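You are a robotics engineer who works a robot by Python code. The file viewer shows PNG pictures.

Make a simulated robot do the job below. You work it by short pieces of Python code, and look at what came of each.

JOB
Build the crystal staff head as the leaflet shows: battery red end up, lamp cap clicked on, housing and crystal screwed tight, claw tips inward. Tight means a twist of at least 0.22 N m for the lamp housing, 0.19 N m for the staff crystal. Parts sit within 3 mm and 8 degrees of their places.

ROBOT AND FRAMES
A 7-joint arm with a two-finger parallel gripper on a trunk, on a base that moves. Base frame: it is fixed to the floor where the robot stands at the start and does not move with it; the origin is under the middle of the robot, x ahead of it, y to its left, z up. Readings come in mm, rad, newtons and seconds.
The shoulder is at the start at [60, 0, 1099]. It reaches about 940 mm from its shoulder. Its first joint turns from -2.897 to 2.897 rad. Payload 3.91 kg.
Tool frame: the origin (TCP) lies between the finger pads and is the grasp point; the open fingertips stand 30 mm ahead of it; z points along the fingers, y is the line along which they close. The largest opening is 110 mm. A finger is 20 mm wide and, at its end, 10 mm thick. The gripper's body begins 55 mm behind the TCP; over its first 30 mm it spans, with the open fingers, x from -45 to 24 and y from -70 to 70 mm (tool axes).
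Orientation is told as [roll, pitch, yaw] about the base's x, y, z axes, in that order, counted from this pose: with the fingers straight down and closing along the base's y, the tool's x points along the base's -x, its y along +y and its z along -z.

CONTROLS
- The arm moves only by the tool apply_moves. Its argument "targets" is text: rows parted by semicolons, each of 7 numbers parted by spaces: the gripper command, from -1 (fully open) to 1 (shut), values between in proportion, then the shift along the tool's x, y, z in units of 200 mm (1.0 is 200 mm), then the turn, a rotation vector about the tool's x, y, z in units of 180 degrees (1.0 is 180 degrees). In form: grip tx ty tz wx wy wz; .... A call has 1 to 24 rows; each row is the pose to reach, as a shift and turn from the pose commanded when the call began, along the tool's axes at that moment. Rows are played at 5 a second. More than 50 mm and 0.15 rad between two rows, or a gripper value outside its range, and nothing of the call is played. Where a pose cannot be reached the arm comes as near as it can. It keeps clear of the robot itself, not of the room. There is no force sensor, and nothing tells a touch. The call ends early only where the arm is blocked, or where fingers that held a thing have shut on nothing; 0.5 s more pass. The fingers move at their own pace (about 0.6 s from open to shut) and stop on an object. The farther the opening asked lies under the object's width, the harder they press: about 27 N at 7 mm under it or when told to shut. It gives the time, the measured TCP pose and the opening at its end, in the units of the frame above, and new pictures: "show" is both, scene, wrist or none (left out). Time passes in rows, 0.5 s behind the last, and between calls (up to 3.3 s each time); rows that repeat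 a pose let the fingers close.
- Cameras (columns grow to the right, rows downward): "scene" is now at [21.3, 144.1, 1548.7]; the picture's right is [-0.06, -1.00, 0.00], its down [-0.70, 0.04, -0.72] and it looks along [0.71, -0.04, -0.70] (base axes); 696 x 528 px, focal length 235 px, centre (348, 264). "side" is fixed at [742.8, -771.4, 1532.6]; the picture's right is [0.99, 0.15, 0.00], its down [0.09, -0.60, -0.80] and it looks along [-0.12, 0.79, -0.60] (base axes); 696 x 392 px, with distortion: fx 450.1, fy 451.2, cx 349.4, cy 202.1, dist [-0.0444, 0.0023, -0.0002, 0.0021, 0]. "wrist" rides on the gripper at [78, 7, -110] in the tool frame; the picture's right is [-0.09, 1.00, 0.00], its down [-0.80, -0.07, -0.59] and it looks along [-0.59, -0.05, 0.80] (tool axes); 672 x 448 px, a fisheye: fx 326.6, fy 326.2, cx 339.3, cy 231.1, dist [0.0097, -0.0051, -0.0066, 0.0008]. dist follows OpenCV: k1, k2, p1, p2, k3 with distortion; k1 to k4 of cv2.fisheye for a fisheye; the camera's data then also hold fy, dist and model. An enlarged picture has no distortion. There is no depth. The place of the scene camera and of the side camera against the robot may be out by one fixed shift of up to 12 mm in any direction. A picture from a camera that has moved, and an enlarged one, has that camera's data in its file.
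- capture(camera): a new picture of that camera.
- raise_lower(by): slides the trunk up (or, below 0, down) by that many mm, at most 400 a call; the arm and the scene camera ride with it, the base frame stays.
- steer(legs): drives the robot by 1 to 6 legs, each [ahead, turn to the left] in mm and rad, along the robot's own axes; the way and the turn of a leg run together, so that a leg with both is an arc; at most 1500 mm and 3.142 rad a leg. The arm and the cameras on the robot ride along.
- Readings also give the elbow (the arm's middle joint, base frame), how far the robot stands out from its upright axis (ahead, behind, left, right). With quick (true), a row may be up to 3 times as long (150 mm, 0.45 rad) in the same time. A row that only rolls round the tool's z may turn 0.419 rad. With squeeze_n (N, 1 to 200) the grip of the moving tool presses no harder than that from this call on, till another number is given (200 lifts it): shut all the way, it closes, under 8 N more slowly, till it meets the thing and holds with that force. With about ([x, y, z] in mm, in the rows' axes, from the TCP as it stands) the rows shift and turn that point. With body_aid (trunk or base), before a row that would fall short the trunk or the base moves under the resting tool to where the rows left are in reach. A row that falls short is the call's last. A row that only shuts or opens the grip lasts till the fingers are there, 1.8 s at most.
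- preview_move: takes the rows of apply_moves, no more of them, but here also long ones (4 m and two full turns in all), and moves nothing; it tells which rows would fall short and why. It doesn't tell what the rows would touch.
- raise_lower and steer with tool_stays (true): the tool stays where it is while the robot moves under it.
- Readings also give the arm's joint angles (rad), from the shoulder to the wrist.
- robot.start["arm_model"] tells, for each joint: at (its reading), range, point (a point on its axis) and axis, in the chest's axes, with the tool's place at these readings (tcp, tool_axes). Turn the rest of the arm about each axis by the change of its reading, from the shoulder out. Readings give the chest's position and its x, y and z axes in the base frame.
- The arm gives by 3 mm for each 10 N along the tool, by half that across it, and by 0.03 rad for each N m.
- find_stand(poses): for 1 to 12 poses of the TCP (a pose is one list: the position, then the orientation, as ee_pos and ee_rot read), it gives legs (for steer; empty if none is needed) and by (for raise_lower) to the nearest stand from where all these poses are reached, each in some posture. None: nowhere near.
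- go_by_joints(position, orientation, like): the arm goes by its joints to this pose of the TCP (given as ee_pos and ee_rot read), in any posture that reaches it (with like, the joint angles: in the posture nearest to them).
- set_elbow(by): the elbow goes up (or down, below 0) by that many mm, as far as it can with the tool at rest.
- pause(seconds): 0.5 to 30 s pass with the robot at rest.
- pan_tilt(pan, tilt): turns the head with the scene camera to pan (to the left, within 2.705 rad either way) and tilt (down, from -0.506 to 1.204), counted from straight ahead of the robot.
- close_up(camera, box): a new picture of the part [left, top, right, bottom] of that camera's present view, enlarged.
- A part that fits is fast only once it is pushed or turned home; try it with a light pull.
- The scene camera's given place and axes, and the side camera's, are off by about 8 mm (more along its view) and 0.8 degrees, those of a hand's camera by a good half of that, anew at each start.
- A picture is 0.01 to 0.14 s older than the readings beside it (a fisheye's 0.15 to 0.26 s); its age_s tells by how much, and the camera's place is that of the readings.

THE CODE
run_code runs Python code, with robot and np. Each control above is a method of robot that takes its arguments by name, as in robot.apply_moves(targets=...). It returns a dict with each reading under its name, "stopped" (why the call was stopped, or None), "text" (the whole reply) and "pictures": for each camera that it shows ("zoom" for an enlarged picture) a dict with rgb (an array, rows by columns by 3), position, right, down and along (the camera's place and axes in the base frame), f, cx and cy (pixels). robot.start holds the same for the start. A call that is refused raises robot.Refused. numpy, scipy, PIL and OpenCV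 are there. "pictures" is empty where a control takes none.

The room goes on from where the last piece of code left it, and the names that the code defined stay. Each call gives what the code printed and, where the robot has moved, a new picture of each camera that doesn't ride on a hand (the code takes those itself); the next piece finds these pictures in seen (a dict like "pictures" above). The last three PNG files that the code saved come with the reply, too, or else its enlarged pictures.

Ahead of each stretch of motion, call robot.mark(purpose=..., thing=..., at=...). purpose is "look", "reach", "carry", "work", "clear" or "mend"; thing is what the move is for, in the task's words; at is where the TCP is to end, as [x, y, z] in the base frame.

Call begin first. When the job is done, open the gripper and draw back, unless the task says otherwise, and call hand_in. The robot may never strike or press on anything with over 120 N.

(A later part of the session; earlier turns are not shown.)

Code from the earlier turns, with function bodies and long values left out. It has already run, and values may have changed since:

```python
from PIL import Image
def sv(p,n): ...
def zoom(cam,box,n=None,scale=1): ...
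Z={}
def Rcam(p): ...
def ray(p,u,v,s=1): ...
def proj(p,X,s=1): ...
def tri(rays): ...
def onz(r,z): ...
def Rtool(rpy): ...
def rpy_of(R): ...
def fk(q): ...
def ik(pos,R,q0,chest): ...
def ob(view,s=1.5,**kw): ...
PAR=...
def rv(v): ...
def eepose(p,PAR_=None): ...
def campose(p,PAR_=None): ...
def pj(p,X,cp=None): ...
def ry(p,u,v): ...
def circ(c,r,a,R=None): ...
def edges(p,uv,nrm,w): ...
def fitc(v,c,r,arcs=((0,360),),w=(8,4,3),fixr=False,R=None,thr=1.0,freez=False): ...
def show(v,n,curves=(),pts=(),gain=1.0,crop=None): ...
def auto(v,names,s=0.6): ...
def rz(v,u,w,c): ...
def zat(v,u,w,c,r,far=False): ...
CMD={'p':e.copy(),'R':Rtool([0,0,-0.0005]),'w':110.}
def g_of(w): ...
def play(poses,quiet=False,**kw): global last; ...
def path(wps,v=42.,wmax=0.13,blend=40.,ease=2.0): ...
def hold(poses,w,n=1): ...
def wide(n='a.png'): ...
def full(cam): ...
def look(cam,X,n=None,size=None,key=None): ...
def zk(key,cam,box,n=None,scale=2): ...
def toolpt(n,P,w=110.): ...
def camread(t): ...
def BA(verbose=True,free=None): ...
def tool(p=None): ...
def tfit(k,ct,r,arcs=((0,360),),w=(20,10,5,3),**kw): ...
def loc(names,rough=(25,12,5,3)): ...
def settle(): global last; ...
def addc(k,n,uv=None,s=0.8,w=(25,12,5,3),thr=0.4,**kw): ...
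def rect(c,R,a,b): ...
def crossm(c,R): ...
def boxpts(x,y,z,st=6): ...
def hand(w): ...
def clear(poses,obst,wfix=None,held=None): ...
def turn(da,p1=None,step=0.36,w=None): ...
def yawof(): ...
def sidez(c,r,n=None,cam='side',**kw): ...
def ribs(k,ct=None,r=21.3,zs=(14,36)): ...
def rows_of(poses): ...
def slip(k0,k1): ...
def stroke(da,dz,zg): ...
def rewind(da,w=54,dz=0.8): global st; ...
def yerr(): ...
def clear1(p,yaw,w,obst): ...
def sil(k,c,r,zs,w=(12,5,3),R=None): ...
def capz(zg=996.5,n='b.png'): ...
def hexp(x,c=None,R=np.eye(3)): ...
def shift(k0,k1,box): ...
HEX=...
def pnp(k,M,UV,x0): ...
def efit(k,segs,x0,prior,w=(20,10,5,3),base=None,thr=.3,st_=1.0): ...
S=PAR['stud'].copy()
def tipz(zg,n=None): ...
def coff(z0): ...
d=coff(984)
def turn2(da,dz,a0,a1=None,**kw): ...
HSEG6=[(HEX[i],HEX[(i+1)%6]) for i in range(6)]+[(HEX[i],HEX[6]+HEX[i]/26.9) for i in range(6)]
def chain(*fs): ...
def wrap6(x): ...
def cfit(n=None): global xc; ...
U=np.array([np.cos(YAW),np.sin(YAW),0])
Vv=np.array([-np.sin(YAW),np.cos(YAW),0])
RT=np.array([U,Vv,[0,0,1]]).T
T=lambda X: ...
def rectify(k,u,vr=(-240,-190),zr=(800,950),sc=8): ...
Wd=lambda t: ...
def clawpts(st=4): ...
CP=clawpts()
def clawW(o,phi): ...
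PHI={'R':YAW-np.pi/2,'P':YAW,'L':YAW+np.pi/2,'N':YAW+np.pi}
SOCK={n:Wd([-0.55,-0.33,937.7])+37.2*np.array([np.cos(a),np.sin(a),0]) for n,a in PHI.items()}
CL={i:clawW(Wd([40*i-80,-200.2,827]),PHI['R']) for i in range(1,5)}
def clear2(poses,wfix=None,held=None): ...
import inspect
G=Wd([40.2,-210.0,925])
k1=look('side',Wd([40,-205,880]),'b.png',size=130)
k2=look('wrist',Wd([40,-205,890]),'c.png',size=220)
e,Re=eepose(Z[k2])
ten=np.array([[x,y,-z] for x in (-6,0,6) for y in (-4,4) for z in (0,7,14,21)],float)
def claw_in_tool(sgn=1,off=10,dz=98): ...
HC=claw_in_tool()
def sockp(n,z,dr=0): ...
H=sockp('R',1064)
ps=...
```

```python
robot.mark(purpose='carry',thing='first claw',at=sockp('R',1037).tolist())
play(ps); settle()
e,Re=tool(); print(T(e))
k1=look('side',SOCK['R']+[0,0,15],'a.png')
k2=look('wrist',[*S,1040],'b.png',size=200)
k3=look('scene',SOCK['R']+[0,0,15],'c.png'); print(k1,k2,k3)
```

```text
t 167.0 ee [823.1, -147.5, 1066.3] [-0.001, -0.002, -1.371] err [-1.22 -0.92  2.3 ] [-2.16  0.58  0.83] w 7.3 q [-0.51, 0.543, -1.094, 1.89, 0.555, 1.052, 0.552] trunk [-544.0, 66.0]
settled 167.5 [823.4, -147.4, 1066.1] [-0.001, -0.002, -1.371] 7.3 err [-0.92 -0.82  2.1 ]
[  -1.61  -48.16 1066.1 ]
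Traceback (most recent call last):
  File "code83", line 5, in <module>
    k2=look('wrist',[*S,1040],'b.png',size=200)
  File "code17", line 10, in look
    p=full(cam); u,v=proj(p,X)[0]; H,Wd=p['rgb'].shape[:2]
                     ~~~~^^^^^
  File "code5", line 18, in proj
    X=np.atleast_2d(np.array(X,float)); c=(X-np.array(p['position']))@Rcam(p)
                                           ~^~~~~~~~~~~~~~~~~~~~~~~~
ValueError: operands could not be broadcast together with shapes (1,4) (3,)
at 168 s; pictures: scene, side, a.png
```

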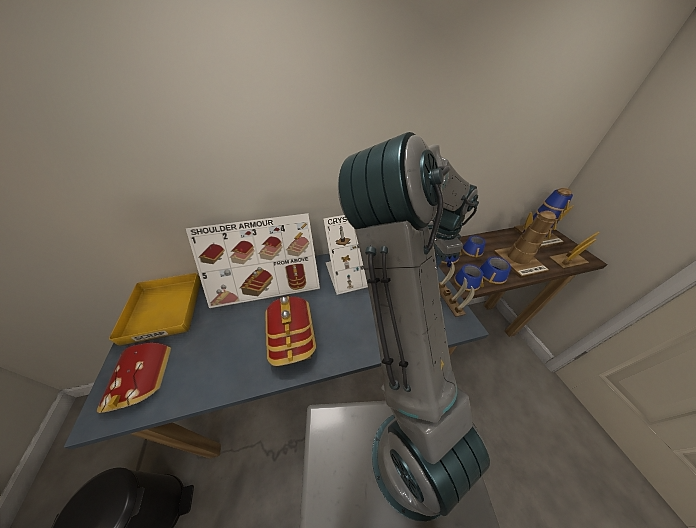

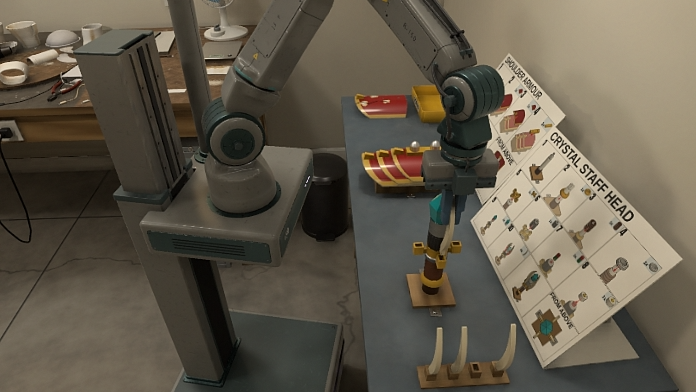

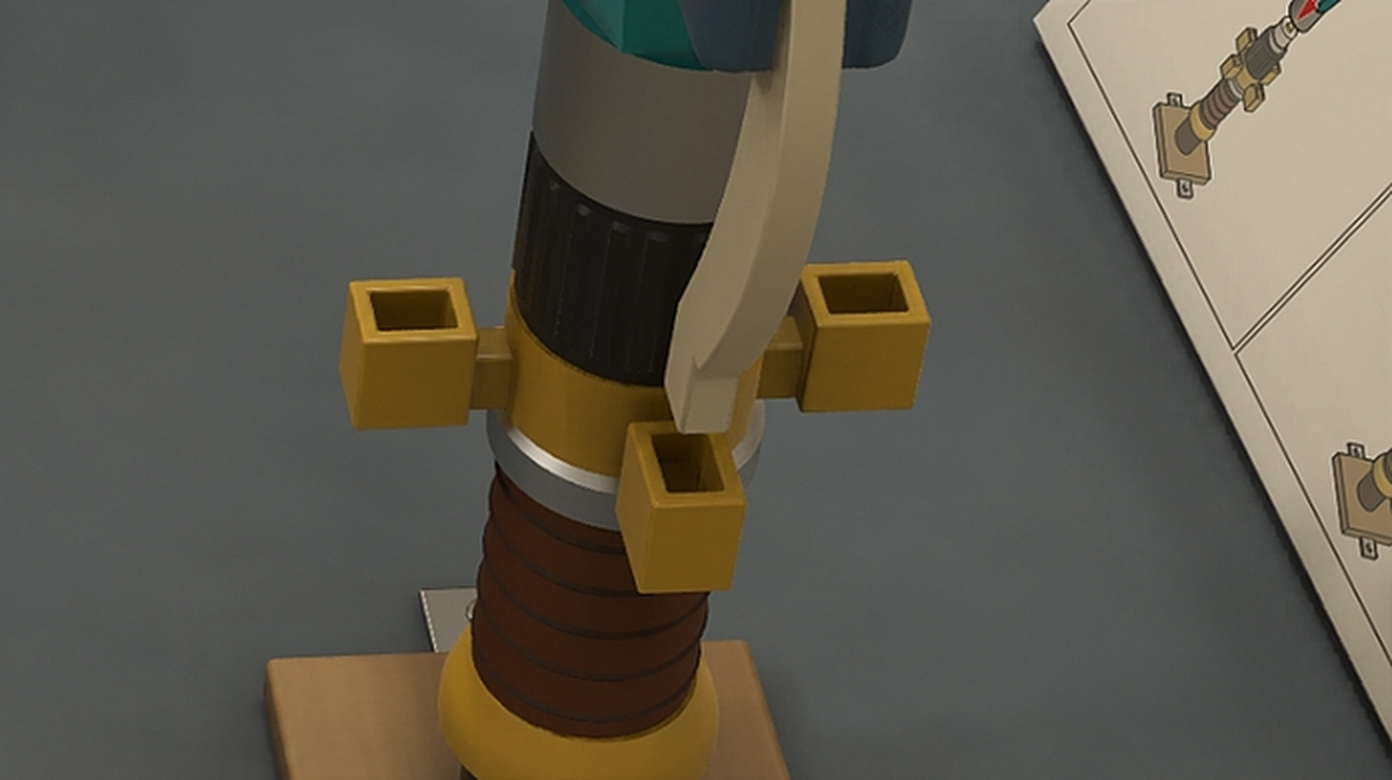

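```python
print(k1)
k2=look('wrist',[S[0],S[1],1030],'a.png',size=240)
k3=look('side',e+[0,0,30],'b.png',size=160)
k4=look('side',Wd([40,-200,830]),'c.png')
print(k2,k3,k4); print(HEX); print(len(HSEG6), HSEG6[:3]); print([ (k,PAR[k]) for k in PAR if not isinstance(k,tuple)])
```

```text
si_182
wr_183 si_184 si_185
[[ 26.9    0.     0.  ]
 [ 13.45  23.3    0.  ]
 [-13.45  23.3    0.  ]
 [-26.9    0.     0.  ]
 [-13.45 -23.3    0.  ]
 [ 13.45 -23.3    0.  ]
 [  0.     0.   -30.3 ]]
12 [(array([26.9,  0. ,  0. ]), array([13.45, 23.3 ,  0.  ])), (array([13.45, 23.3 ,  0.  ]), array([-13.45,  23.3 ,   0.  ])), (array([-13.45,  23.3 ,   0.  ]), array([-26.9,   0. ,   0. ]))]
[('side', array([-4.61,  8.37,  4.29, -7.32,  7.38,  5.45])), ('scene', array([-11.57,  -9.41,  -3.63,  -8.73,  -5.72,  -8.28])), ('wrist', array([-0.5 ,  1.74,  3.97, -2.52,  2.71,  5.09])), ('screw', array([  5.5 ,  71.53, -49.11])), ('fw', array([ 9.67, 55.78, 29.9 ])), ('tabL1', array([791.11, -37.05, 802.19])), ('t2', array([ 855.23, -296.69,  943.87])), ('silver', array([690.33, 103.13, 813.61])), ('cap', array([ 714.5 , -149.07,  814.83])), ('gold', array([700.07,  -0.12, 813.65])), ('scrL', array([803.96, -44.13, 805.34])), ('sB', array([786.78, 537.47, 819.05])), ('batt', array([ 929.82, -139.63,  833.83])), ('t4', array([ 933.68, -280.76,  943.97])), ('stud', array([815.46, -99.88, 950.6 ])), ('sD', array([721.85, 500.85, 819.61])), ('tabR1', array([ 817.35, -167.29,  802.27])), ('sleeve', array([834.09,  96.63, 849.57])), ('tabL2', array([813.57, -32.51, 802.44])), ('sC', array([772.66, 486.72, 818.74])), ('sA', array([735.99, 551.09, 819.98])), ('t1', array([ 816.03, -304.44,  943.97])), ('tabR2', array([ 839.92, -162.81,  802.26])), ('t3', array([ 894.52, -288.64,  943.78])), ('scrR', array([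 826.71, -155.8 ,  805.3 ])), ('housing', array([776.25,  15.79, 843.71])), ('crys', array([ 906.17, -210.77,  892.05])), ('cross', array([754.55, 519.25, 819.17])), ('hs1', array([ 816.8 , -100.66, 1001.31])), ('hub', array([ 815.04, -100.25,  937.65])), ('htop', array([815.46, -99.8 , 981.42])), ('T_cap', array([-1.09,  0.01, 17.  ])), ('tip1', array([ 813.36,  -99.44, 1095.74])), ('kN', array([ 778.65, -107.73,  938.59])), ('kR', array([ 822.36, -137.11,  937.85])), ('kP', array([851.15, -92.98, 938.2 ]))]
at 168 s; pictures: a.png, b.png, c.png
```

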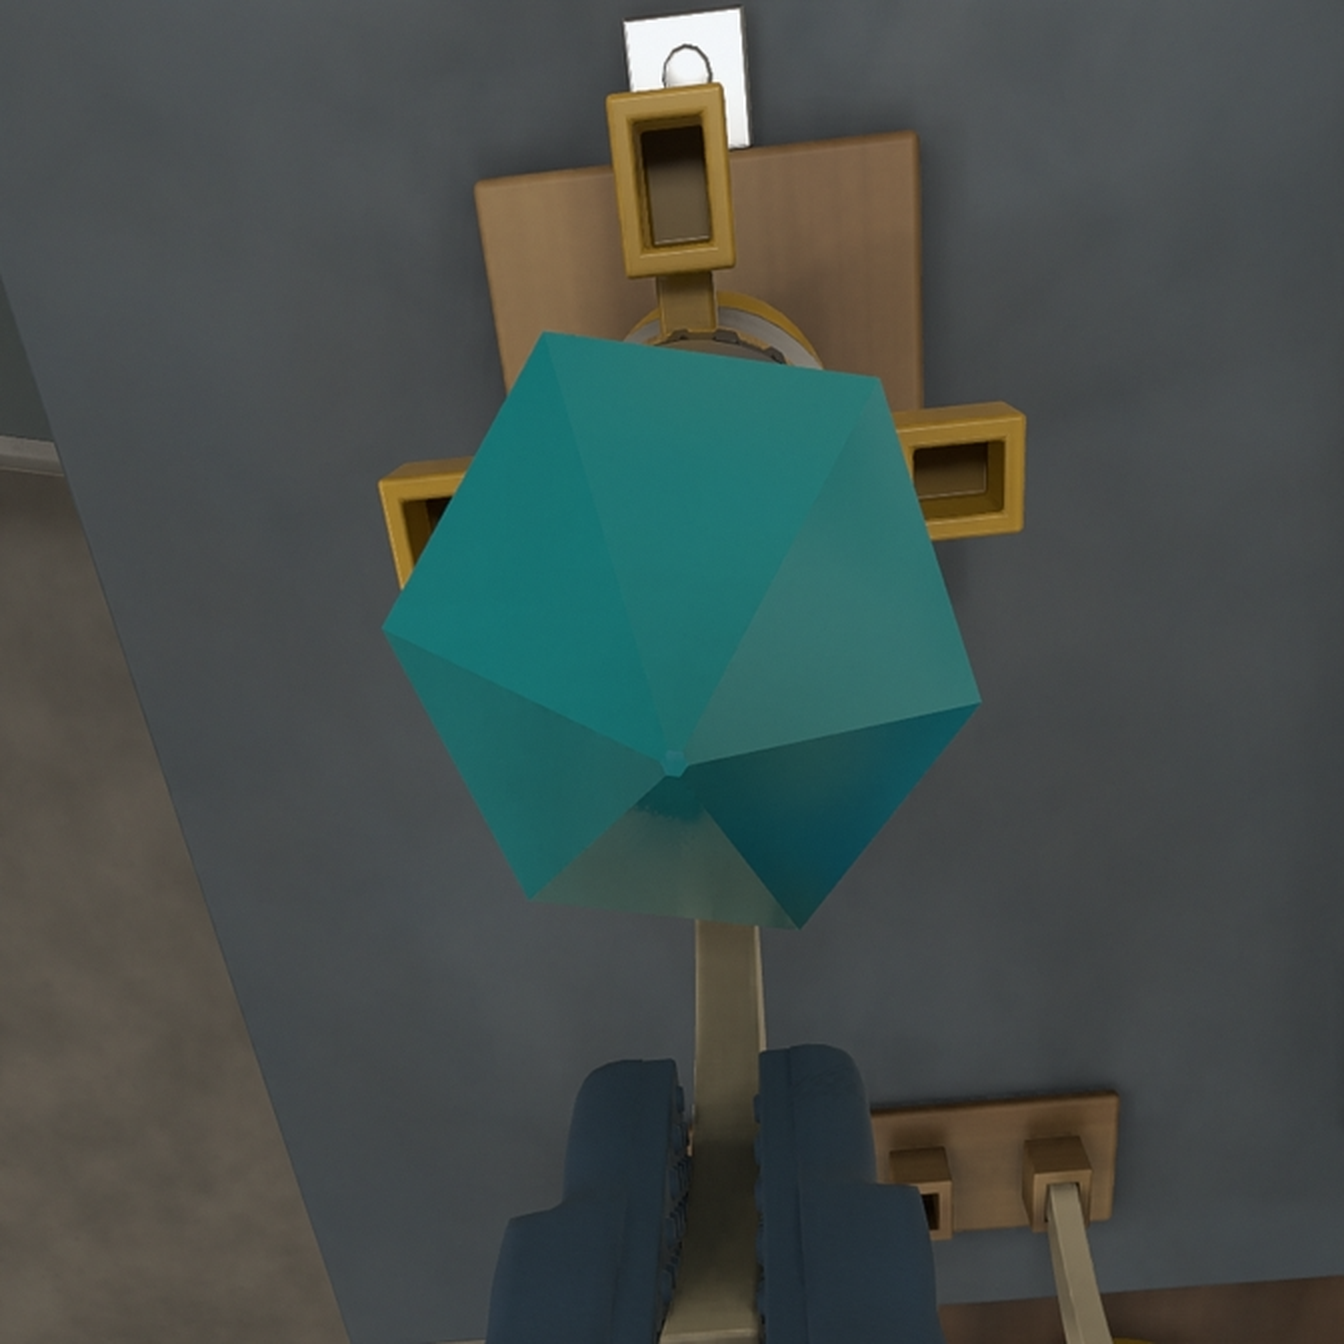

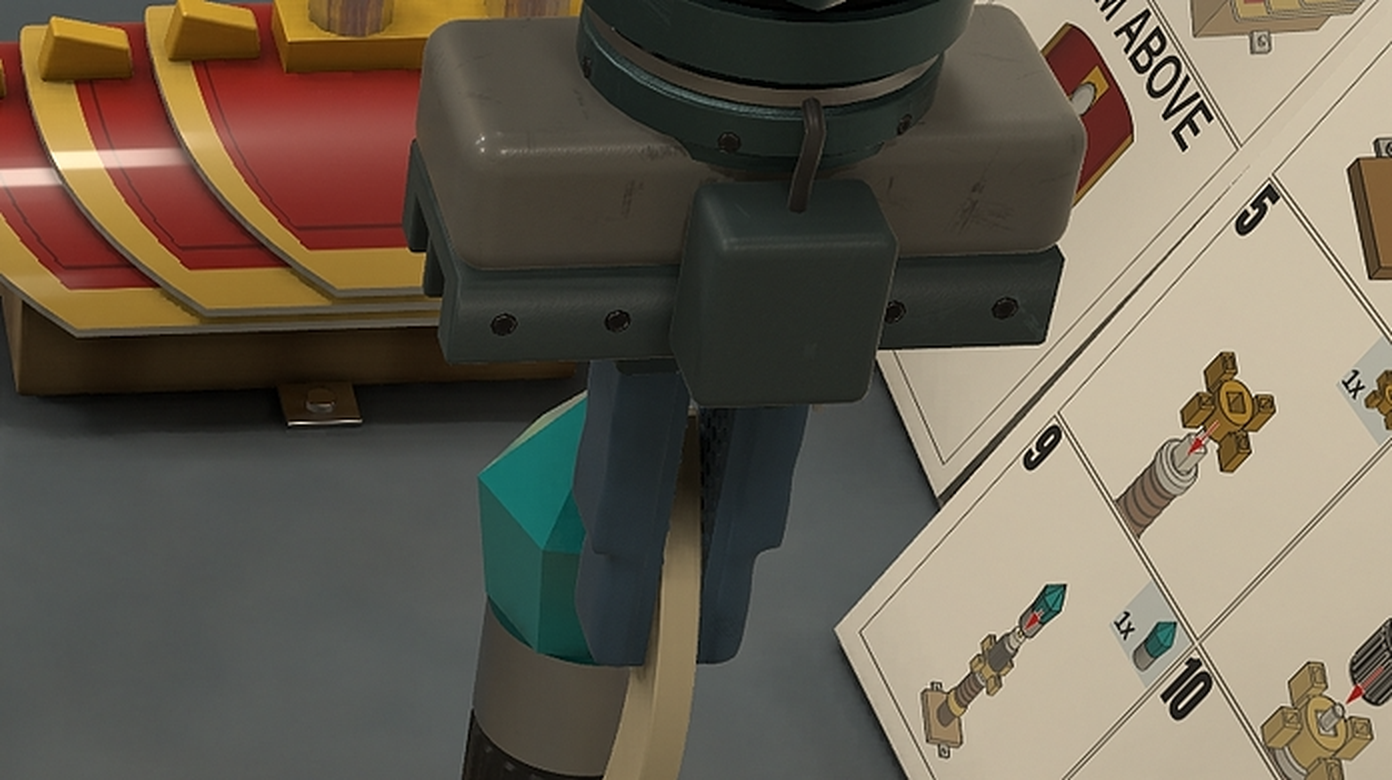

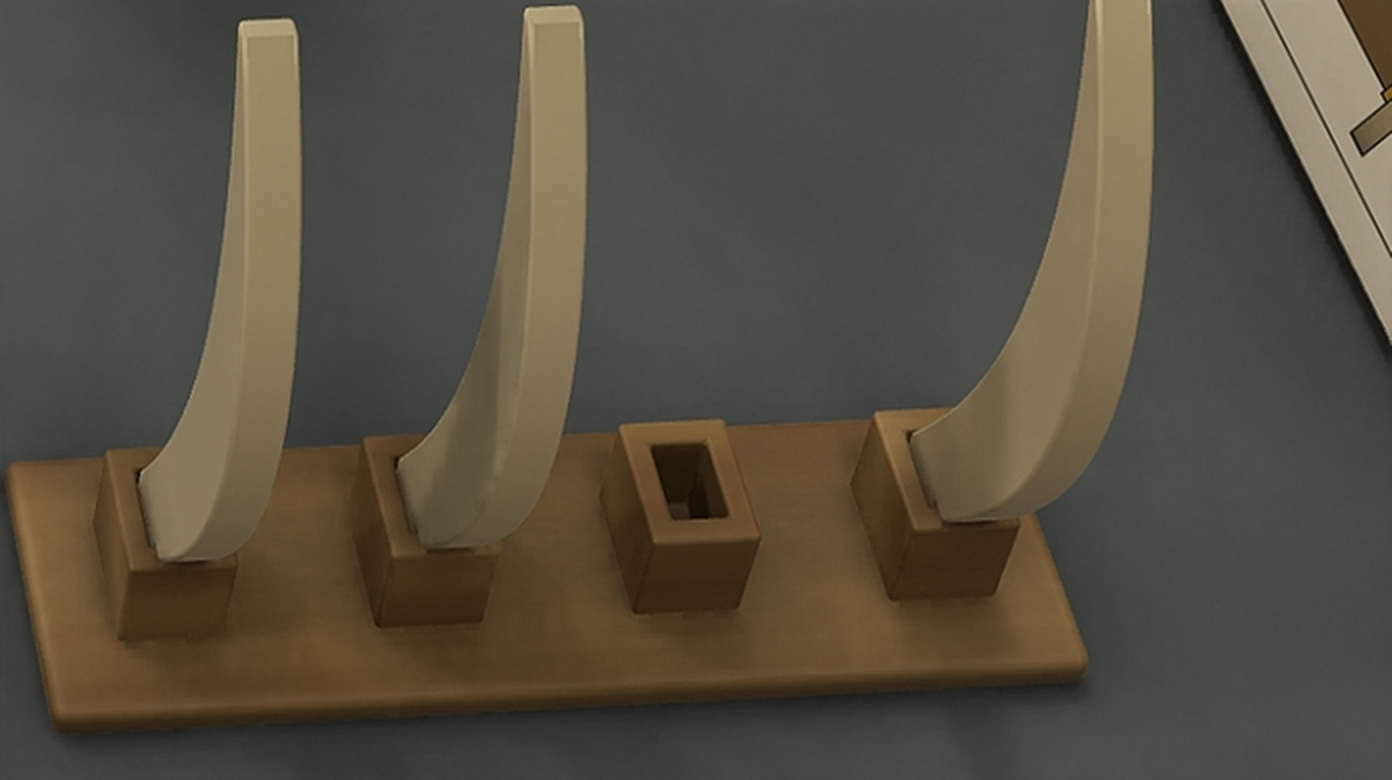

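```python
e,Re=eepose(Z[k2])
print('side: socket corners')
sc={'N':[(350,281),(461,277),(476,335),(363,339)],'P':[(801,265),(908,260),(931,319),(819,324)],'R':[(630,423),(746,502),(651,505)]}
for n in sc: print(n,[T(onz(ry(k1,*uv),937.9))[:2].round(2).tolist() for uv in sc[n]])
print('R inner',[T(onz(ry(k1,*uv),937.9))[:2].round(2).tolist() for uv in [(649,434),(667,493),(725,491)]])
wc={'L':[(607,95),(722,83),(736,267),(627,278)],'P':[(1025,416),(1023,530)],'N':[(379,483)]}
for n in wc: print(n,[T(onz(ry(k2,*uv),937.9))[:2].round(2).tolist() for uv in wc[n]])
hv=[(545,332),(880,378),(981,702),(800,929),(530,899),(383,628)]
X=np.array([T(onz(ry(k2,*uv),1035.5)) for uv in hv]); print(X,X.mean(0),np.linalg.norm(X-X.mean(0),axis=1)); print('tip',T(onz(ry(k2,673,763),1065.8)))
print('tabs',T(onz(ry(k2,624,20),802.3)),T(PAR['tabL1']),T(onz(ry(k2,743,6),802.3)),T(PAR['tabL2']))
# tenon from side: outer face plane v = tool x 3.9
def onplane(r,P,n): o,d=r; return o+d*((P-o)@n)/(d@n)
for nm,uv in [('bl',(684,432)),('br',(729,431)),('tl',(691,379)),('tr',(738,377))]:
    X=onplane(ry(k1,*uv),e+Re@[3.9,0,0],Re[:,0]); print(nm,T(X),Re.T@(X-e))
for nm,uv in [('back bottom',(665,378)),('back top',(679,303)),('bl',(684,432))]:
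    X=onplane(ry(k1,*uv),e+Re@[15.9,0,0],Re[:,0]); print(nm,T(X),Re.T@(X-e))
im=Image.fromarray(Z[k1]['rgb']).crop((290,130,400,270)).resize((990,1260),Image.BICUBIC); im.save('a.png')
```

```text
side: socket corners
N [[-46.78, 6.49], [-28.46, 6.47], [-28.56, -7.34], [-46.97, -7.29]]
P [[27.86, 6.33], [45.71, 6.58], [45.93, -7.58], [27.48, -7.77]]
R [[-7.88, -28.77], [6.56, -47.16], [-8.4, -47.01]]
R inner [[-5.39, -31.39], [-5.35, -44.54], [3.82, -44.6]]
L [[-8.04, 46.26], [6.52, 46.09], [6.48, 27.35], [-8.18, 27.49]]
P [[45.36, 6.81], [45.43, -7.49]]
N [[-47.12, 7.02]]
[[  -8.69   25.49 1035.5 ]
 [  17.76   19.99 1035.5 ]
 [  26.09   -5.75 1035.5 ]
 [   8.1   -25.83 1035.5 ]
 [ -18.35  -20.26 1035.5 ]
 [ -26.82    5.37 1035.5 ]] [  -0.32   -0.16 1035.5 ] [26.99 27.08 26.99 27.01 27.   27.07]
tip [  -0.41   -0.1  1065.8 ]
tabs [-12.    66.64 802.3 ] [-11.45  66.4  802.19] [ 11.23  66.56 802.3 ] [ 11.46  66.41 802.44]
bl [ -4.3  -44.49 951.04] [  3.9   -2.57 115.05]
br [  2.77 -44.48 950.88] [  3.9    4.5  115.21]
tl [ -4.63 -44.47 962.35] [  3.9   -2.91 103.75]
tr [  2.67 -44.46 962.39] [  3.9    4.39 103.7 ]
back bottom [ -4.71 -32.49 951.12] [ 15.9   -2.97 114.95]
back top [ -4.48 -32.46 967.07] [15.9  -2.76 99.  ]
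bl [ -0.19 -32.51 939.15] [ 15.9    1.56 126.92]
at 168 s; pictures: a.png
```

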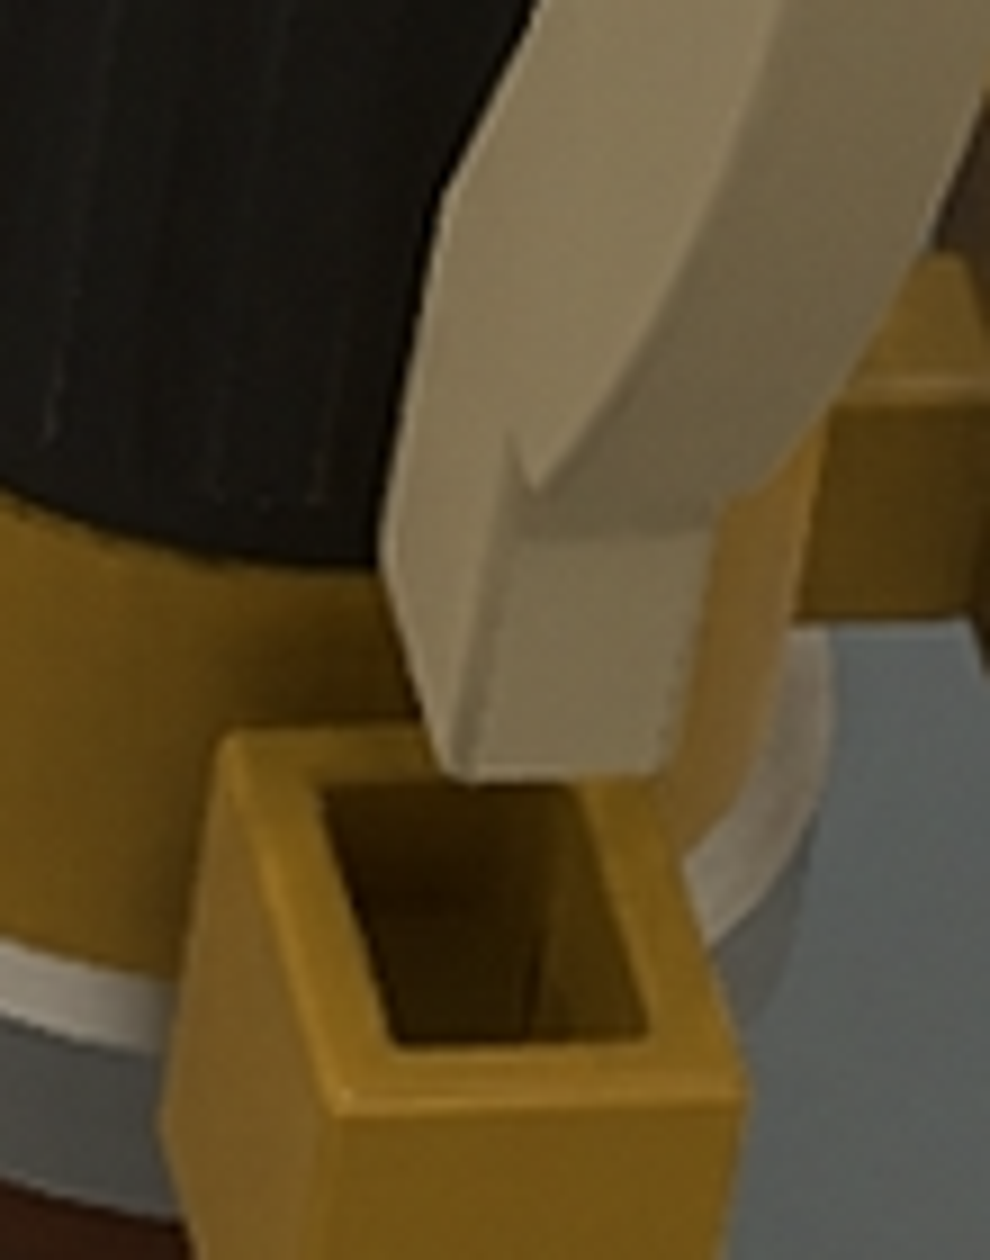

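```python
k5=look('wrist',e+Re@[10,0,5],'a.png',size=130)
def tpt(k,uv,z):
    e_,R_=eepose(Z[k]); return R_.T@(onplane(ry(k,*uv),e_+R_@[0,0,z],R_[:,2])-e_)
print(pj(k5,e+Re@[9.69,-3.72,-18.62]),pj(k5,e+Re@[9.68,3.99,-18.62]))
# body screws in the side views
for k,uvs in [('si_178',[(570,185),(697,179),(1129,159)]),('si_180',[(571,119),(716,112),(1208,89)]),(k3,[(503,324),(617,321),(1003,308)])]:
    e_,R_=eepose(Z[k]); print(k,[(R_.T@(onplane(ry(k,*uv),e_+R_@[-23,0,0],R_[:,0])-e_)).round(2).tolist() for uv in uvs])
```

```text
[ 560.46 1074.35] [ 783.78 1057.69]
si_178 [[-23.0, -45.71, -62.93], [-23.0, -24.9, -63.01], [-23.0, 46.32, -63.16]]
si_180 [[-23.0, -46.01, -63.49], [-23.0, -25.16, -63.59], [-23.0, 46.04, -63.75]]
si_184 [[-23.0, -45.56, -63.81], [-23.0, -24.74, -63.68], [-23.0, 46.08, -63.9]]
at 168 s; pictures: a.png
```

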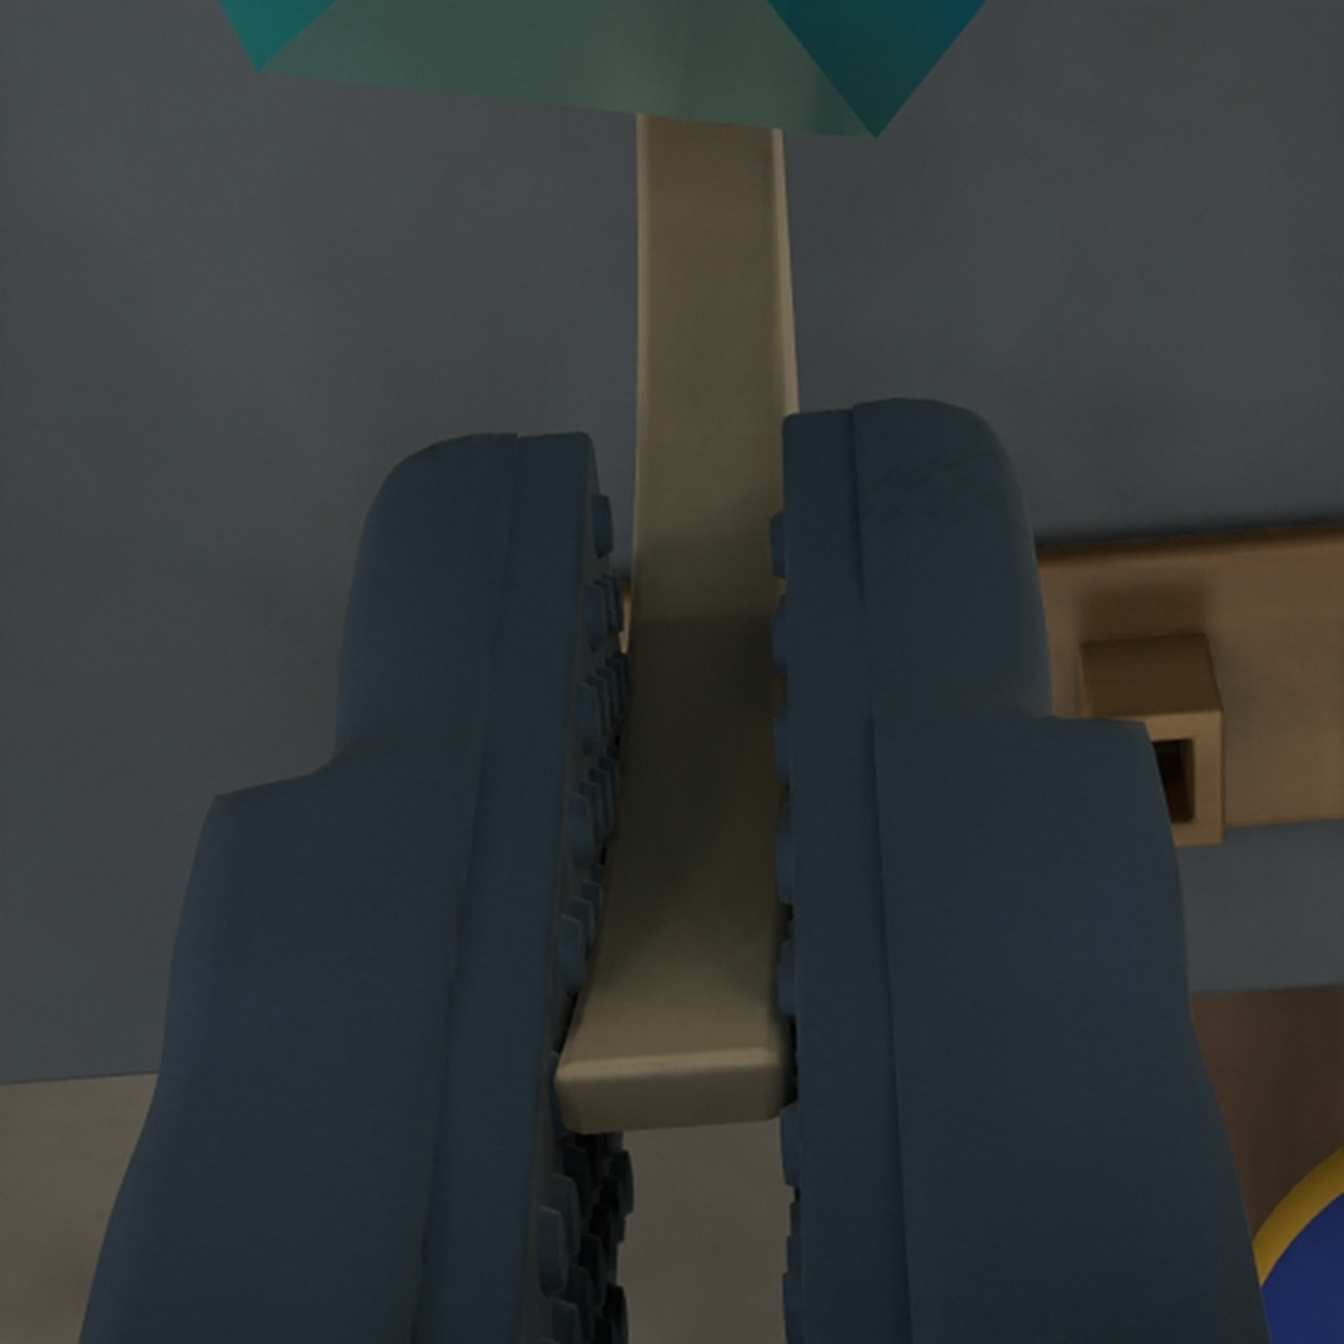

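```python
HV=X.copy(); HT=np.array([-0.41,-0.1,1065.8]); CC=np.array([-0.85,-0.3])
kh1=k2; ks1=k1
P1=CMD['p']+0.45*U+1.0*Vv+[0,0,-10.5]
play(path([(P1,None,None)],v=12)); settle()
e,Re=tool(); print(T(e))
k1=look('side',SOCK['R']+[0,0,15],'a.png')
k2=look('wrist',[S[0],S[1],1030],'b.png',size=240); print(k1,k2)
hexsegs=[(Wd(HV[i]),Wd(HV[(i+1)%6])) for i in range(6)]
def hexfit(k):
    c=Wd([0,0,1035.5]); x=efit(k,[(a-c,b-c) for a,b in hexsegs],np.zeros(6),np.array([5,5,5,.5,.5,5]),base=(c,np.eye(3)),w=(14,6,3,3)); d=RT.T@x[:3] if np.allclose(RT[:,0],U) else RT@x[:3]
    print('model shift (u,v,z)',d); return d
hexfit(kh1); d=hexfit(k2)
print('tenon rel cross',T(e+Re@[9.9,0.15,115])-d-[*CC,0])
Image.fromarray(Z[k1]['rgb']).crop((290,150,400,290)).resize((990,1260),Image.BICUBIC).save('c.png')
```

```text
t 168.5 ee [825.3, -146.4, 1053.7] [-0.001, -0.002, -1.371] err [ 0.74 -0.89  0.2 ] [-2.16  0.58  0.83] w 7.3 q [-0.497, 0.56, -1.073, 1.902, 0.574, 1.028, 0.543] trunk [-544.0, 66.0]
settled 169.0 [825.2, -146.4, 1054.1] [-0.001, -0.002, -1.371] 7.3 err [ 0.64 -0.89  0.6 ]
[   0.35  -47.53 1054.1 ]
si_187 wr_188
Traceback (most recent call last):
  File "code87", line 8, in <module>
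    hexsegs=[(Wd(HV[i]),Wd(HV[(i+1)%6])) for i in range(6)]
              ~~^^^^^^^
  File "code77", line 2, in <lambda>
    Wd=lambda t: RT@np.array(t,float)+[*S[:2],0]
                 ~~^~~~~~~~~~~~~~~~~~
ValueError: matmul: Input operand 1 does not have enough dimensions (has 0, gufunc core with signature (n?,k),(k,m?)->(n?,m?) requires 1)
at 169 s; pictures: scene, side, a.png, b.png
```

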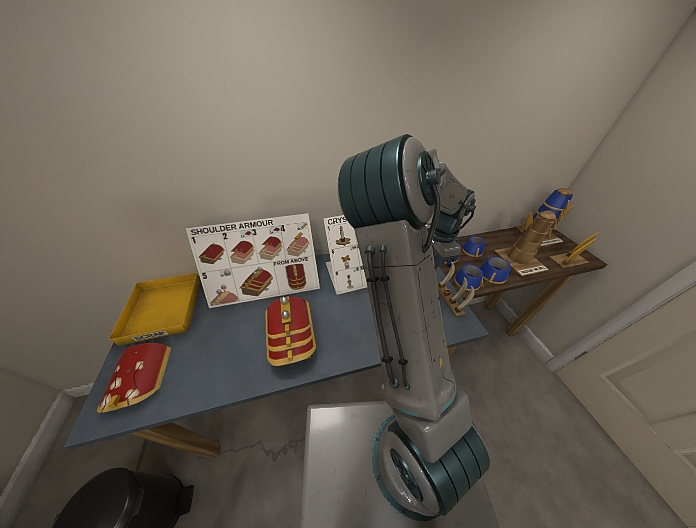

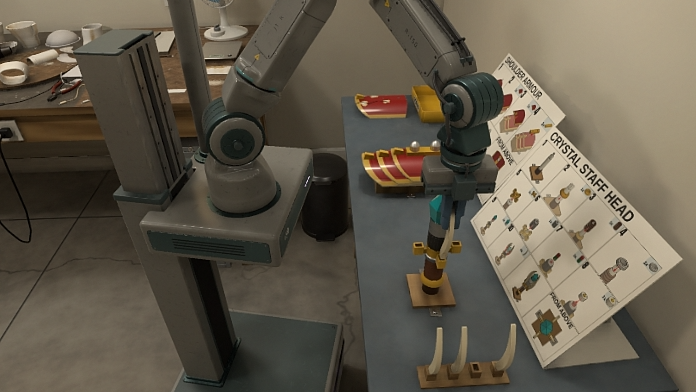

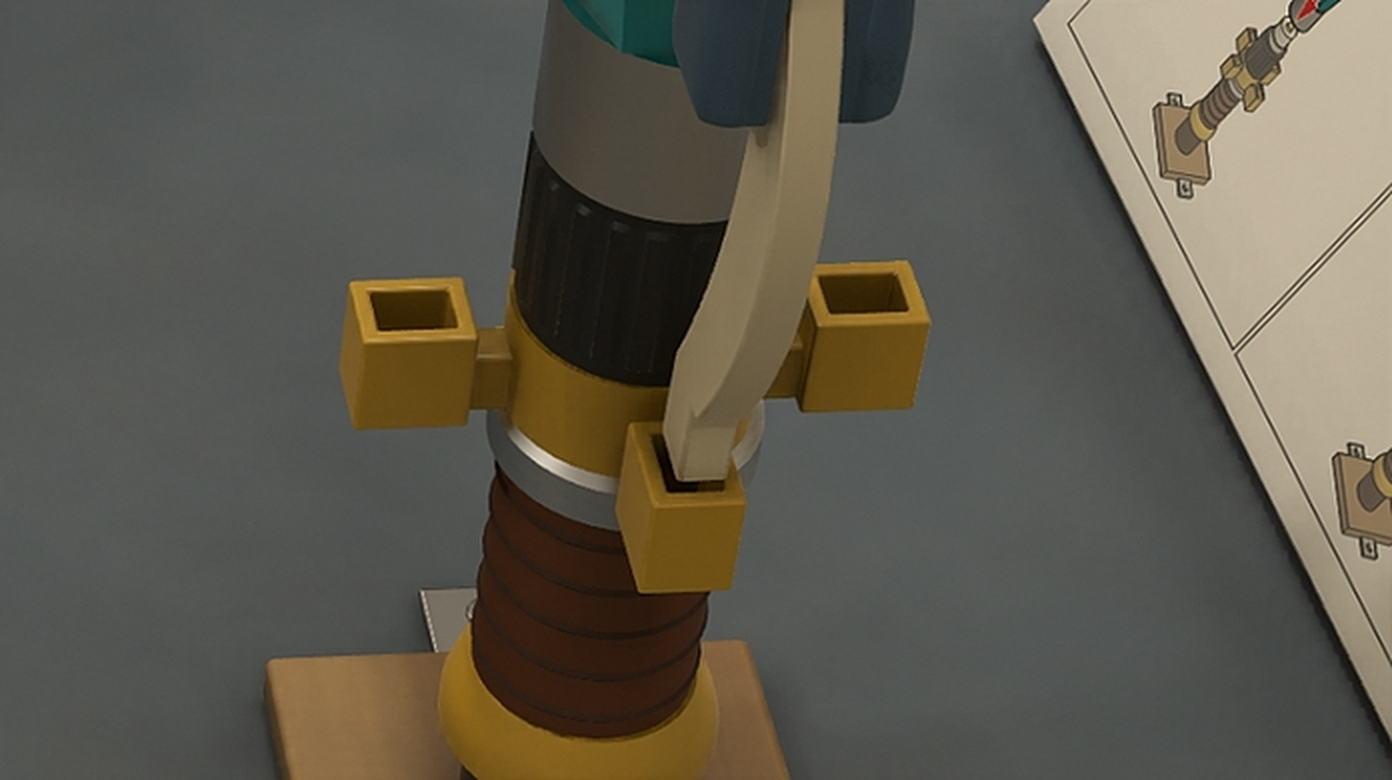

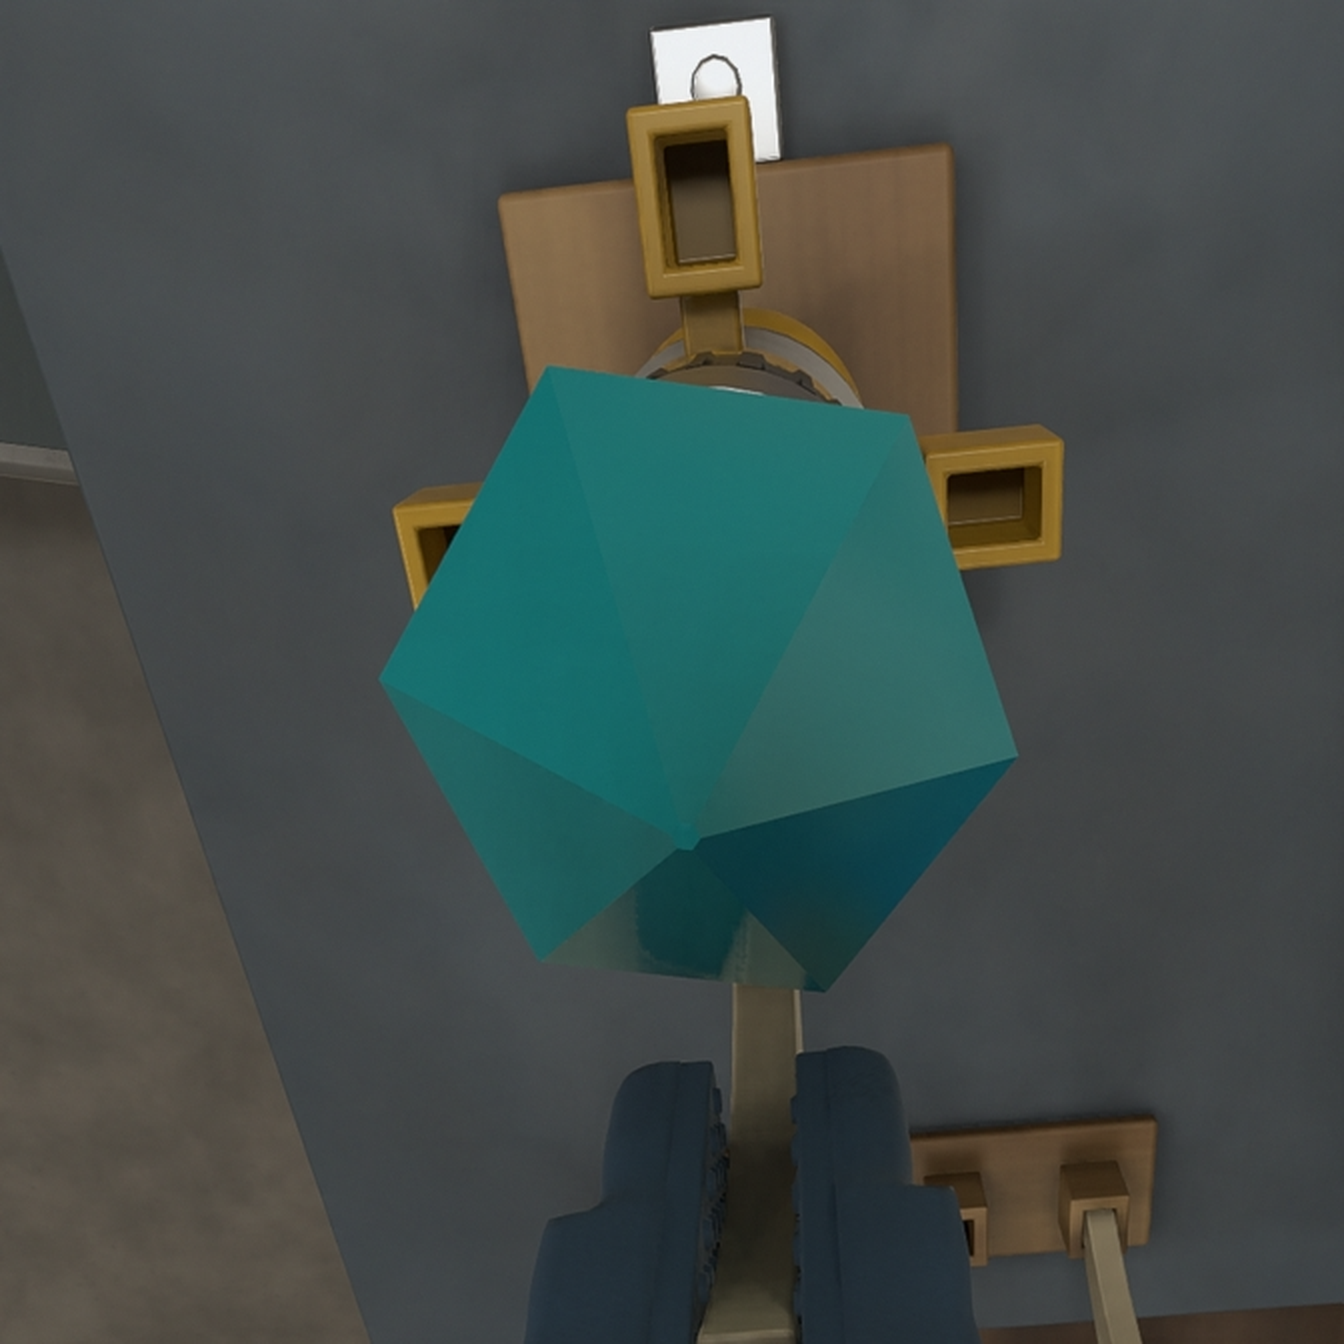

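```python
HV=np.array([T(onz(ry(kh1,*uv),1035.5)) for uv in hv])
hexsegs=[(Wd(HV[i]),Wd(HV[(i+1)%6])) for i in range(6)]
def hexfit(k,idx=range(6)):
    c=Wd([0,0,1035.5]); x=efit(k,[(hexsegs[i][0]-c,hexsegs[i][1]-c) for i in idx],np.zeros(6),np.array([5,5,5,.05,.05,5]),base=(c,np.eye(3)),w=(14,6,3,3)); d=RT.T@x[:3]
    print('model shift (u,v,z)',d); return d
for k in (kh1,k2):
    d=hexfit(k); e,Re=eepose(Z[k]); print('tenon rel cross',T(e+Re@[9.9,0.15,115])-d-[*CC,0])
for nm,uv in [('bl',(681,481)),('br',(727,480))]:
    X=onplane(ry(k1,*uv),e-RT@d+Re@[3.9,0,0],Re[:,0]); print(nm,T(X))
print(T(onplane(ry(k1,663,426),e-RT@d+Re@[15.9,0,0],Re[:,0])))
Image.fromarray(Z[k1]['rgb']).crop((290,150,400,290)).resize((990,1260),Image.BICUBIC).save('c.png')
```

```text
wr_183 efit [-0.1   0.11  0.57 -0.   -0.    0.5 ] e 0.29 160 / 160
model shift (u,v,z) [-0.08  0.13  0.57]
tenon rel cross [ -0.66 -38.31 950.51]
wr_188 efit [ 0.5  -0.21  0.13 -0.   -0.    1.02] e 0.23 160 / 160
model shift (u,v,z) [ 0.45 -0.31  0.13]
tenon rel cross [  0.78 -37.26 938.95]
bl [ -3.11 -43.56 939.43]
br [  4.19 -43.55 939.25]
[ -3.41 -31.56 939.71]
at 169 s; pictures: c.png
```

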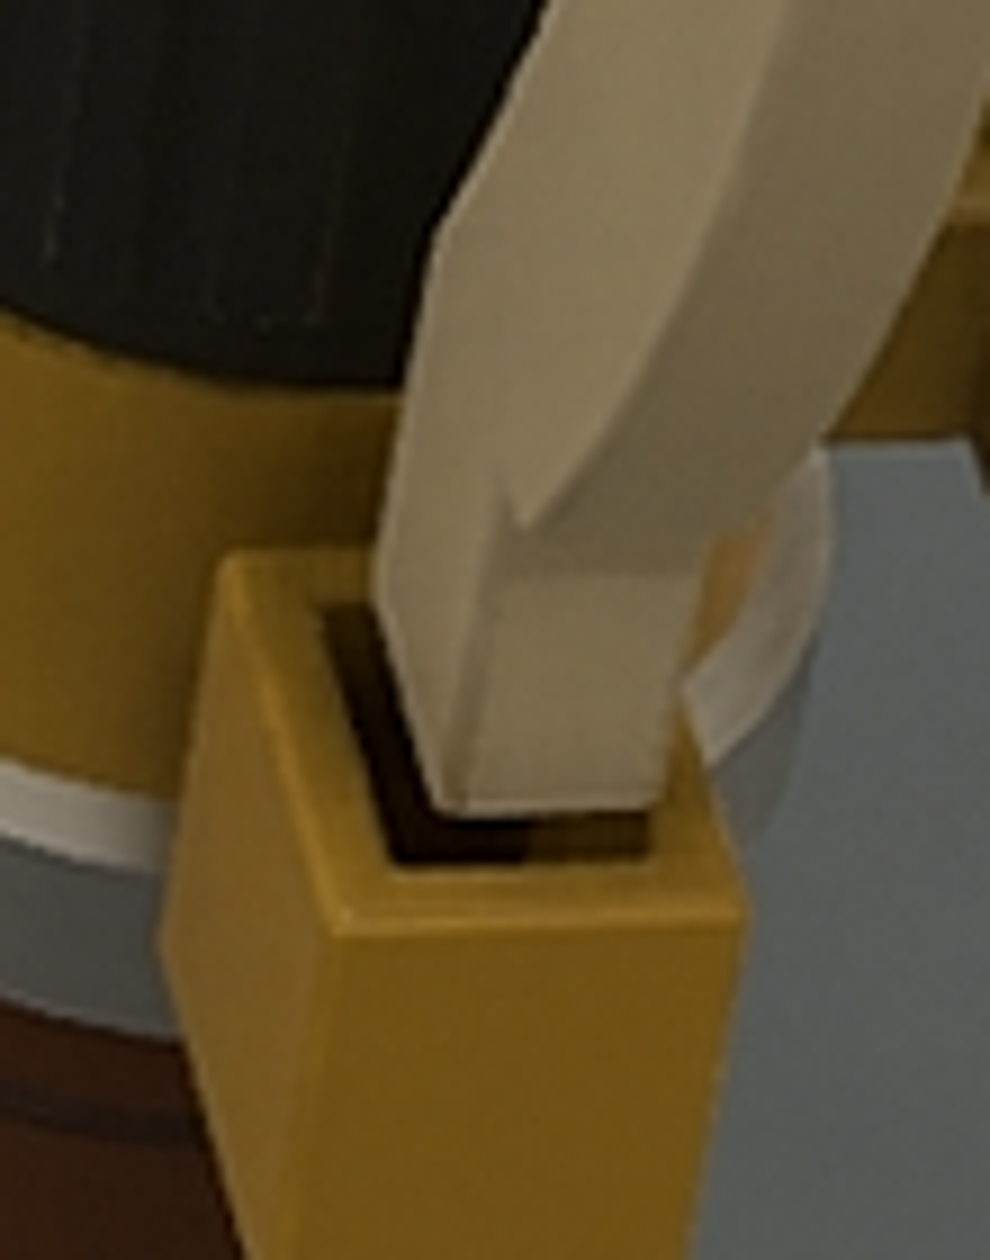

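```python
P1=CMD['p']-0.8*U+[0,0,-0.3]
play([(P1,CMD['R'],0)]); settle()
e,Re=tool(); print(T(e))
k1=look('side',SOCK['R']+[0,0,15])
k2=look('wrist',[S[0],S[1],1030],size=240); print(k1,k2)
d=hexfit(k2); print('tenon rel cross',T(e+Re@[9.9,0.15,115])-d-[*CC,0])
def crop(k,box,n,s=9):
    Image.fromarray(Z[k]['rgb']).crop(box).resize(((box[2]-box[0])*s,(box[3]-box[1])*s),Image.BICUBIC).save(n)
crop(k1,(290,150,400,290),'c.png')
```

```text
t 169.5 ee [823.5, -146.5, 1053.7] [-0.001, -0.002, -1.371] err [-0.28 -0.83  0.5 ] [-2.16  0.58  0.83] w 7.3 q [-0.497, 0.559, -1.073, 1.908, 0.574, 1.025, 0.541] trunk [-544.0, 66.0]
settled 170.0 [823.6, -146.5, 1053.7] [-0.001, -0.002, -1.371] 7.3 err [-0.18 -0.83  0.5 ]
[  -1.24  -47.31 1053.7 ]
si_189 wr_190
wr_190 efit [-0.11 -0.45  0.81 -0.   -0.    1.91] e 0.22 160 / 160
model shift (u,v,z) [-0.2  -0.42  0.81]
tenon rel cross [ -0.16 -36.93 937.88]
at 170 s; pictures: scene, side, c.png
```

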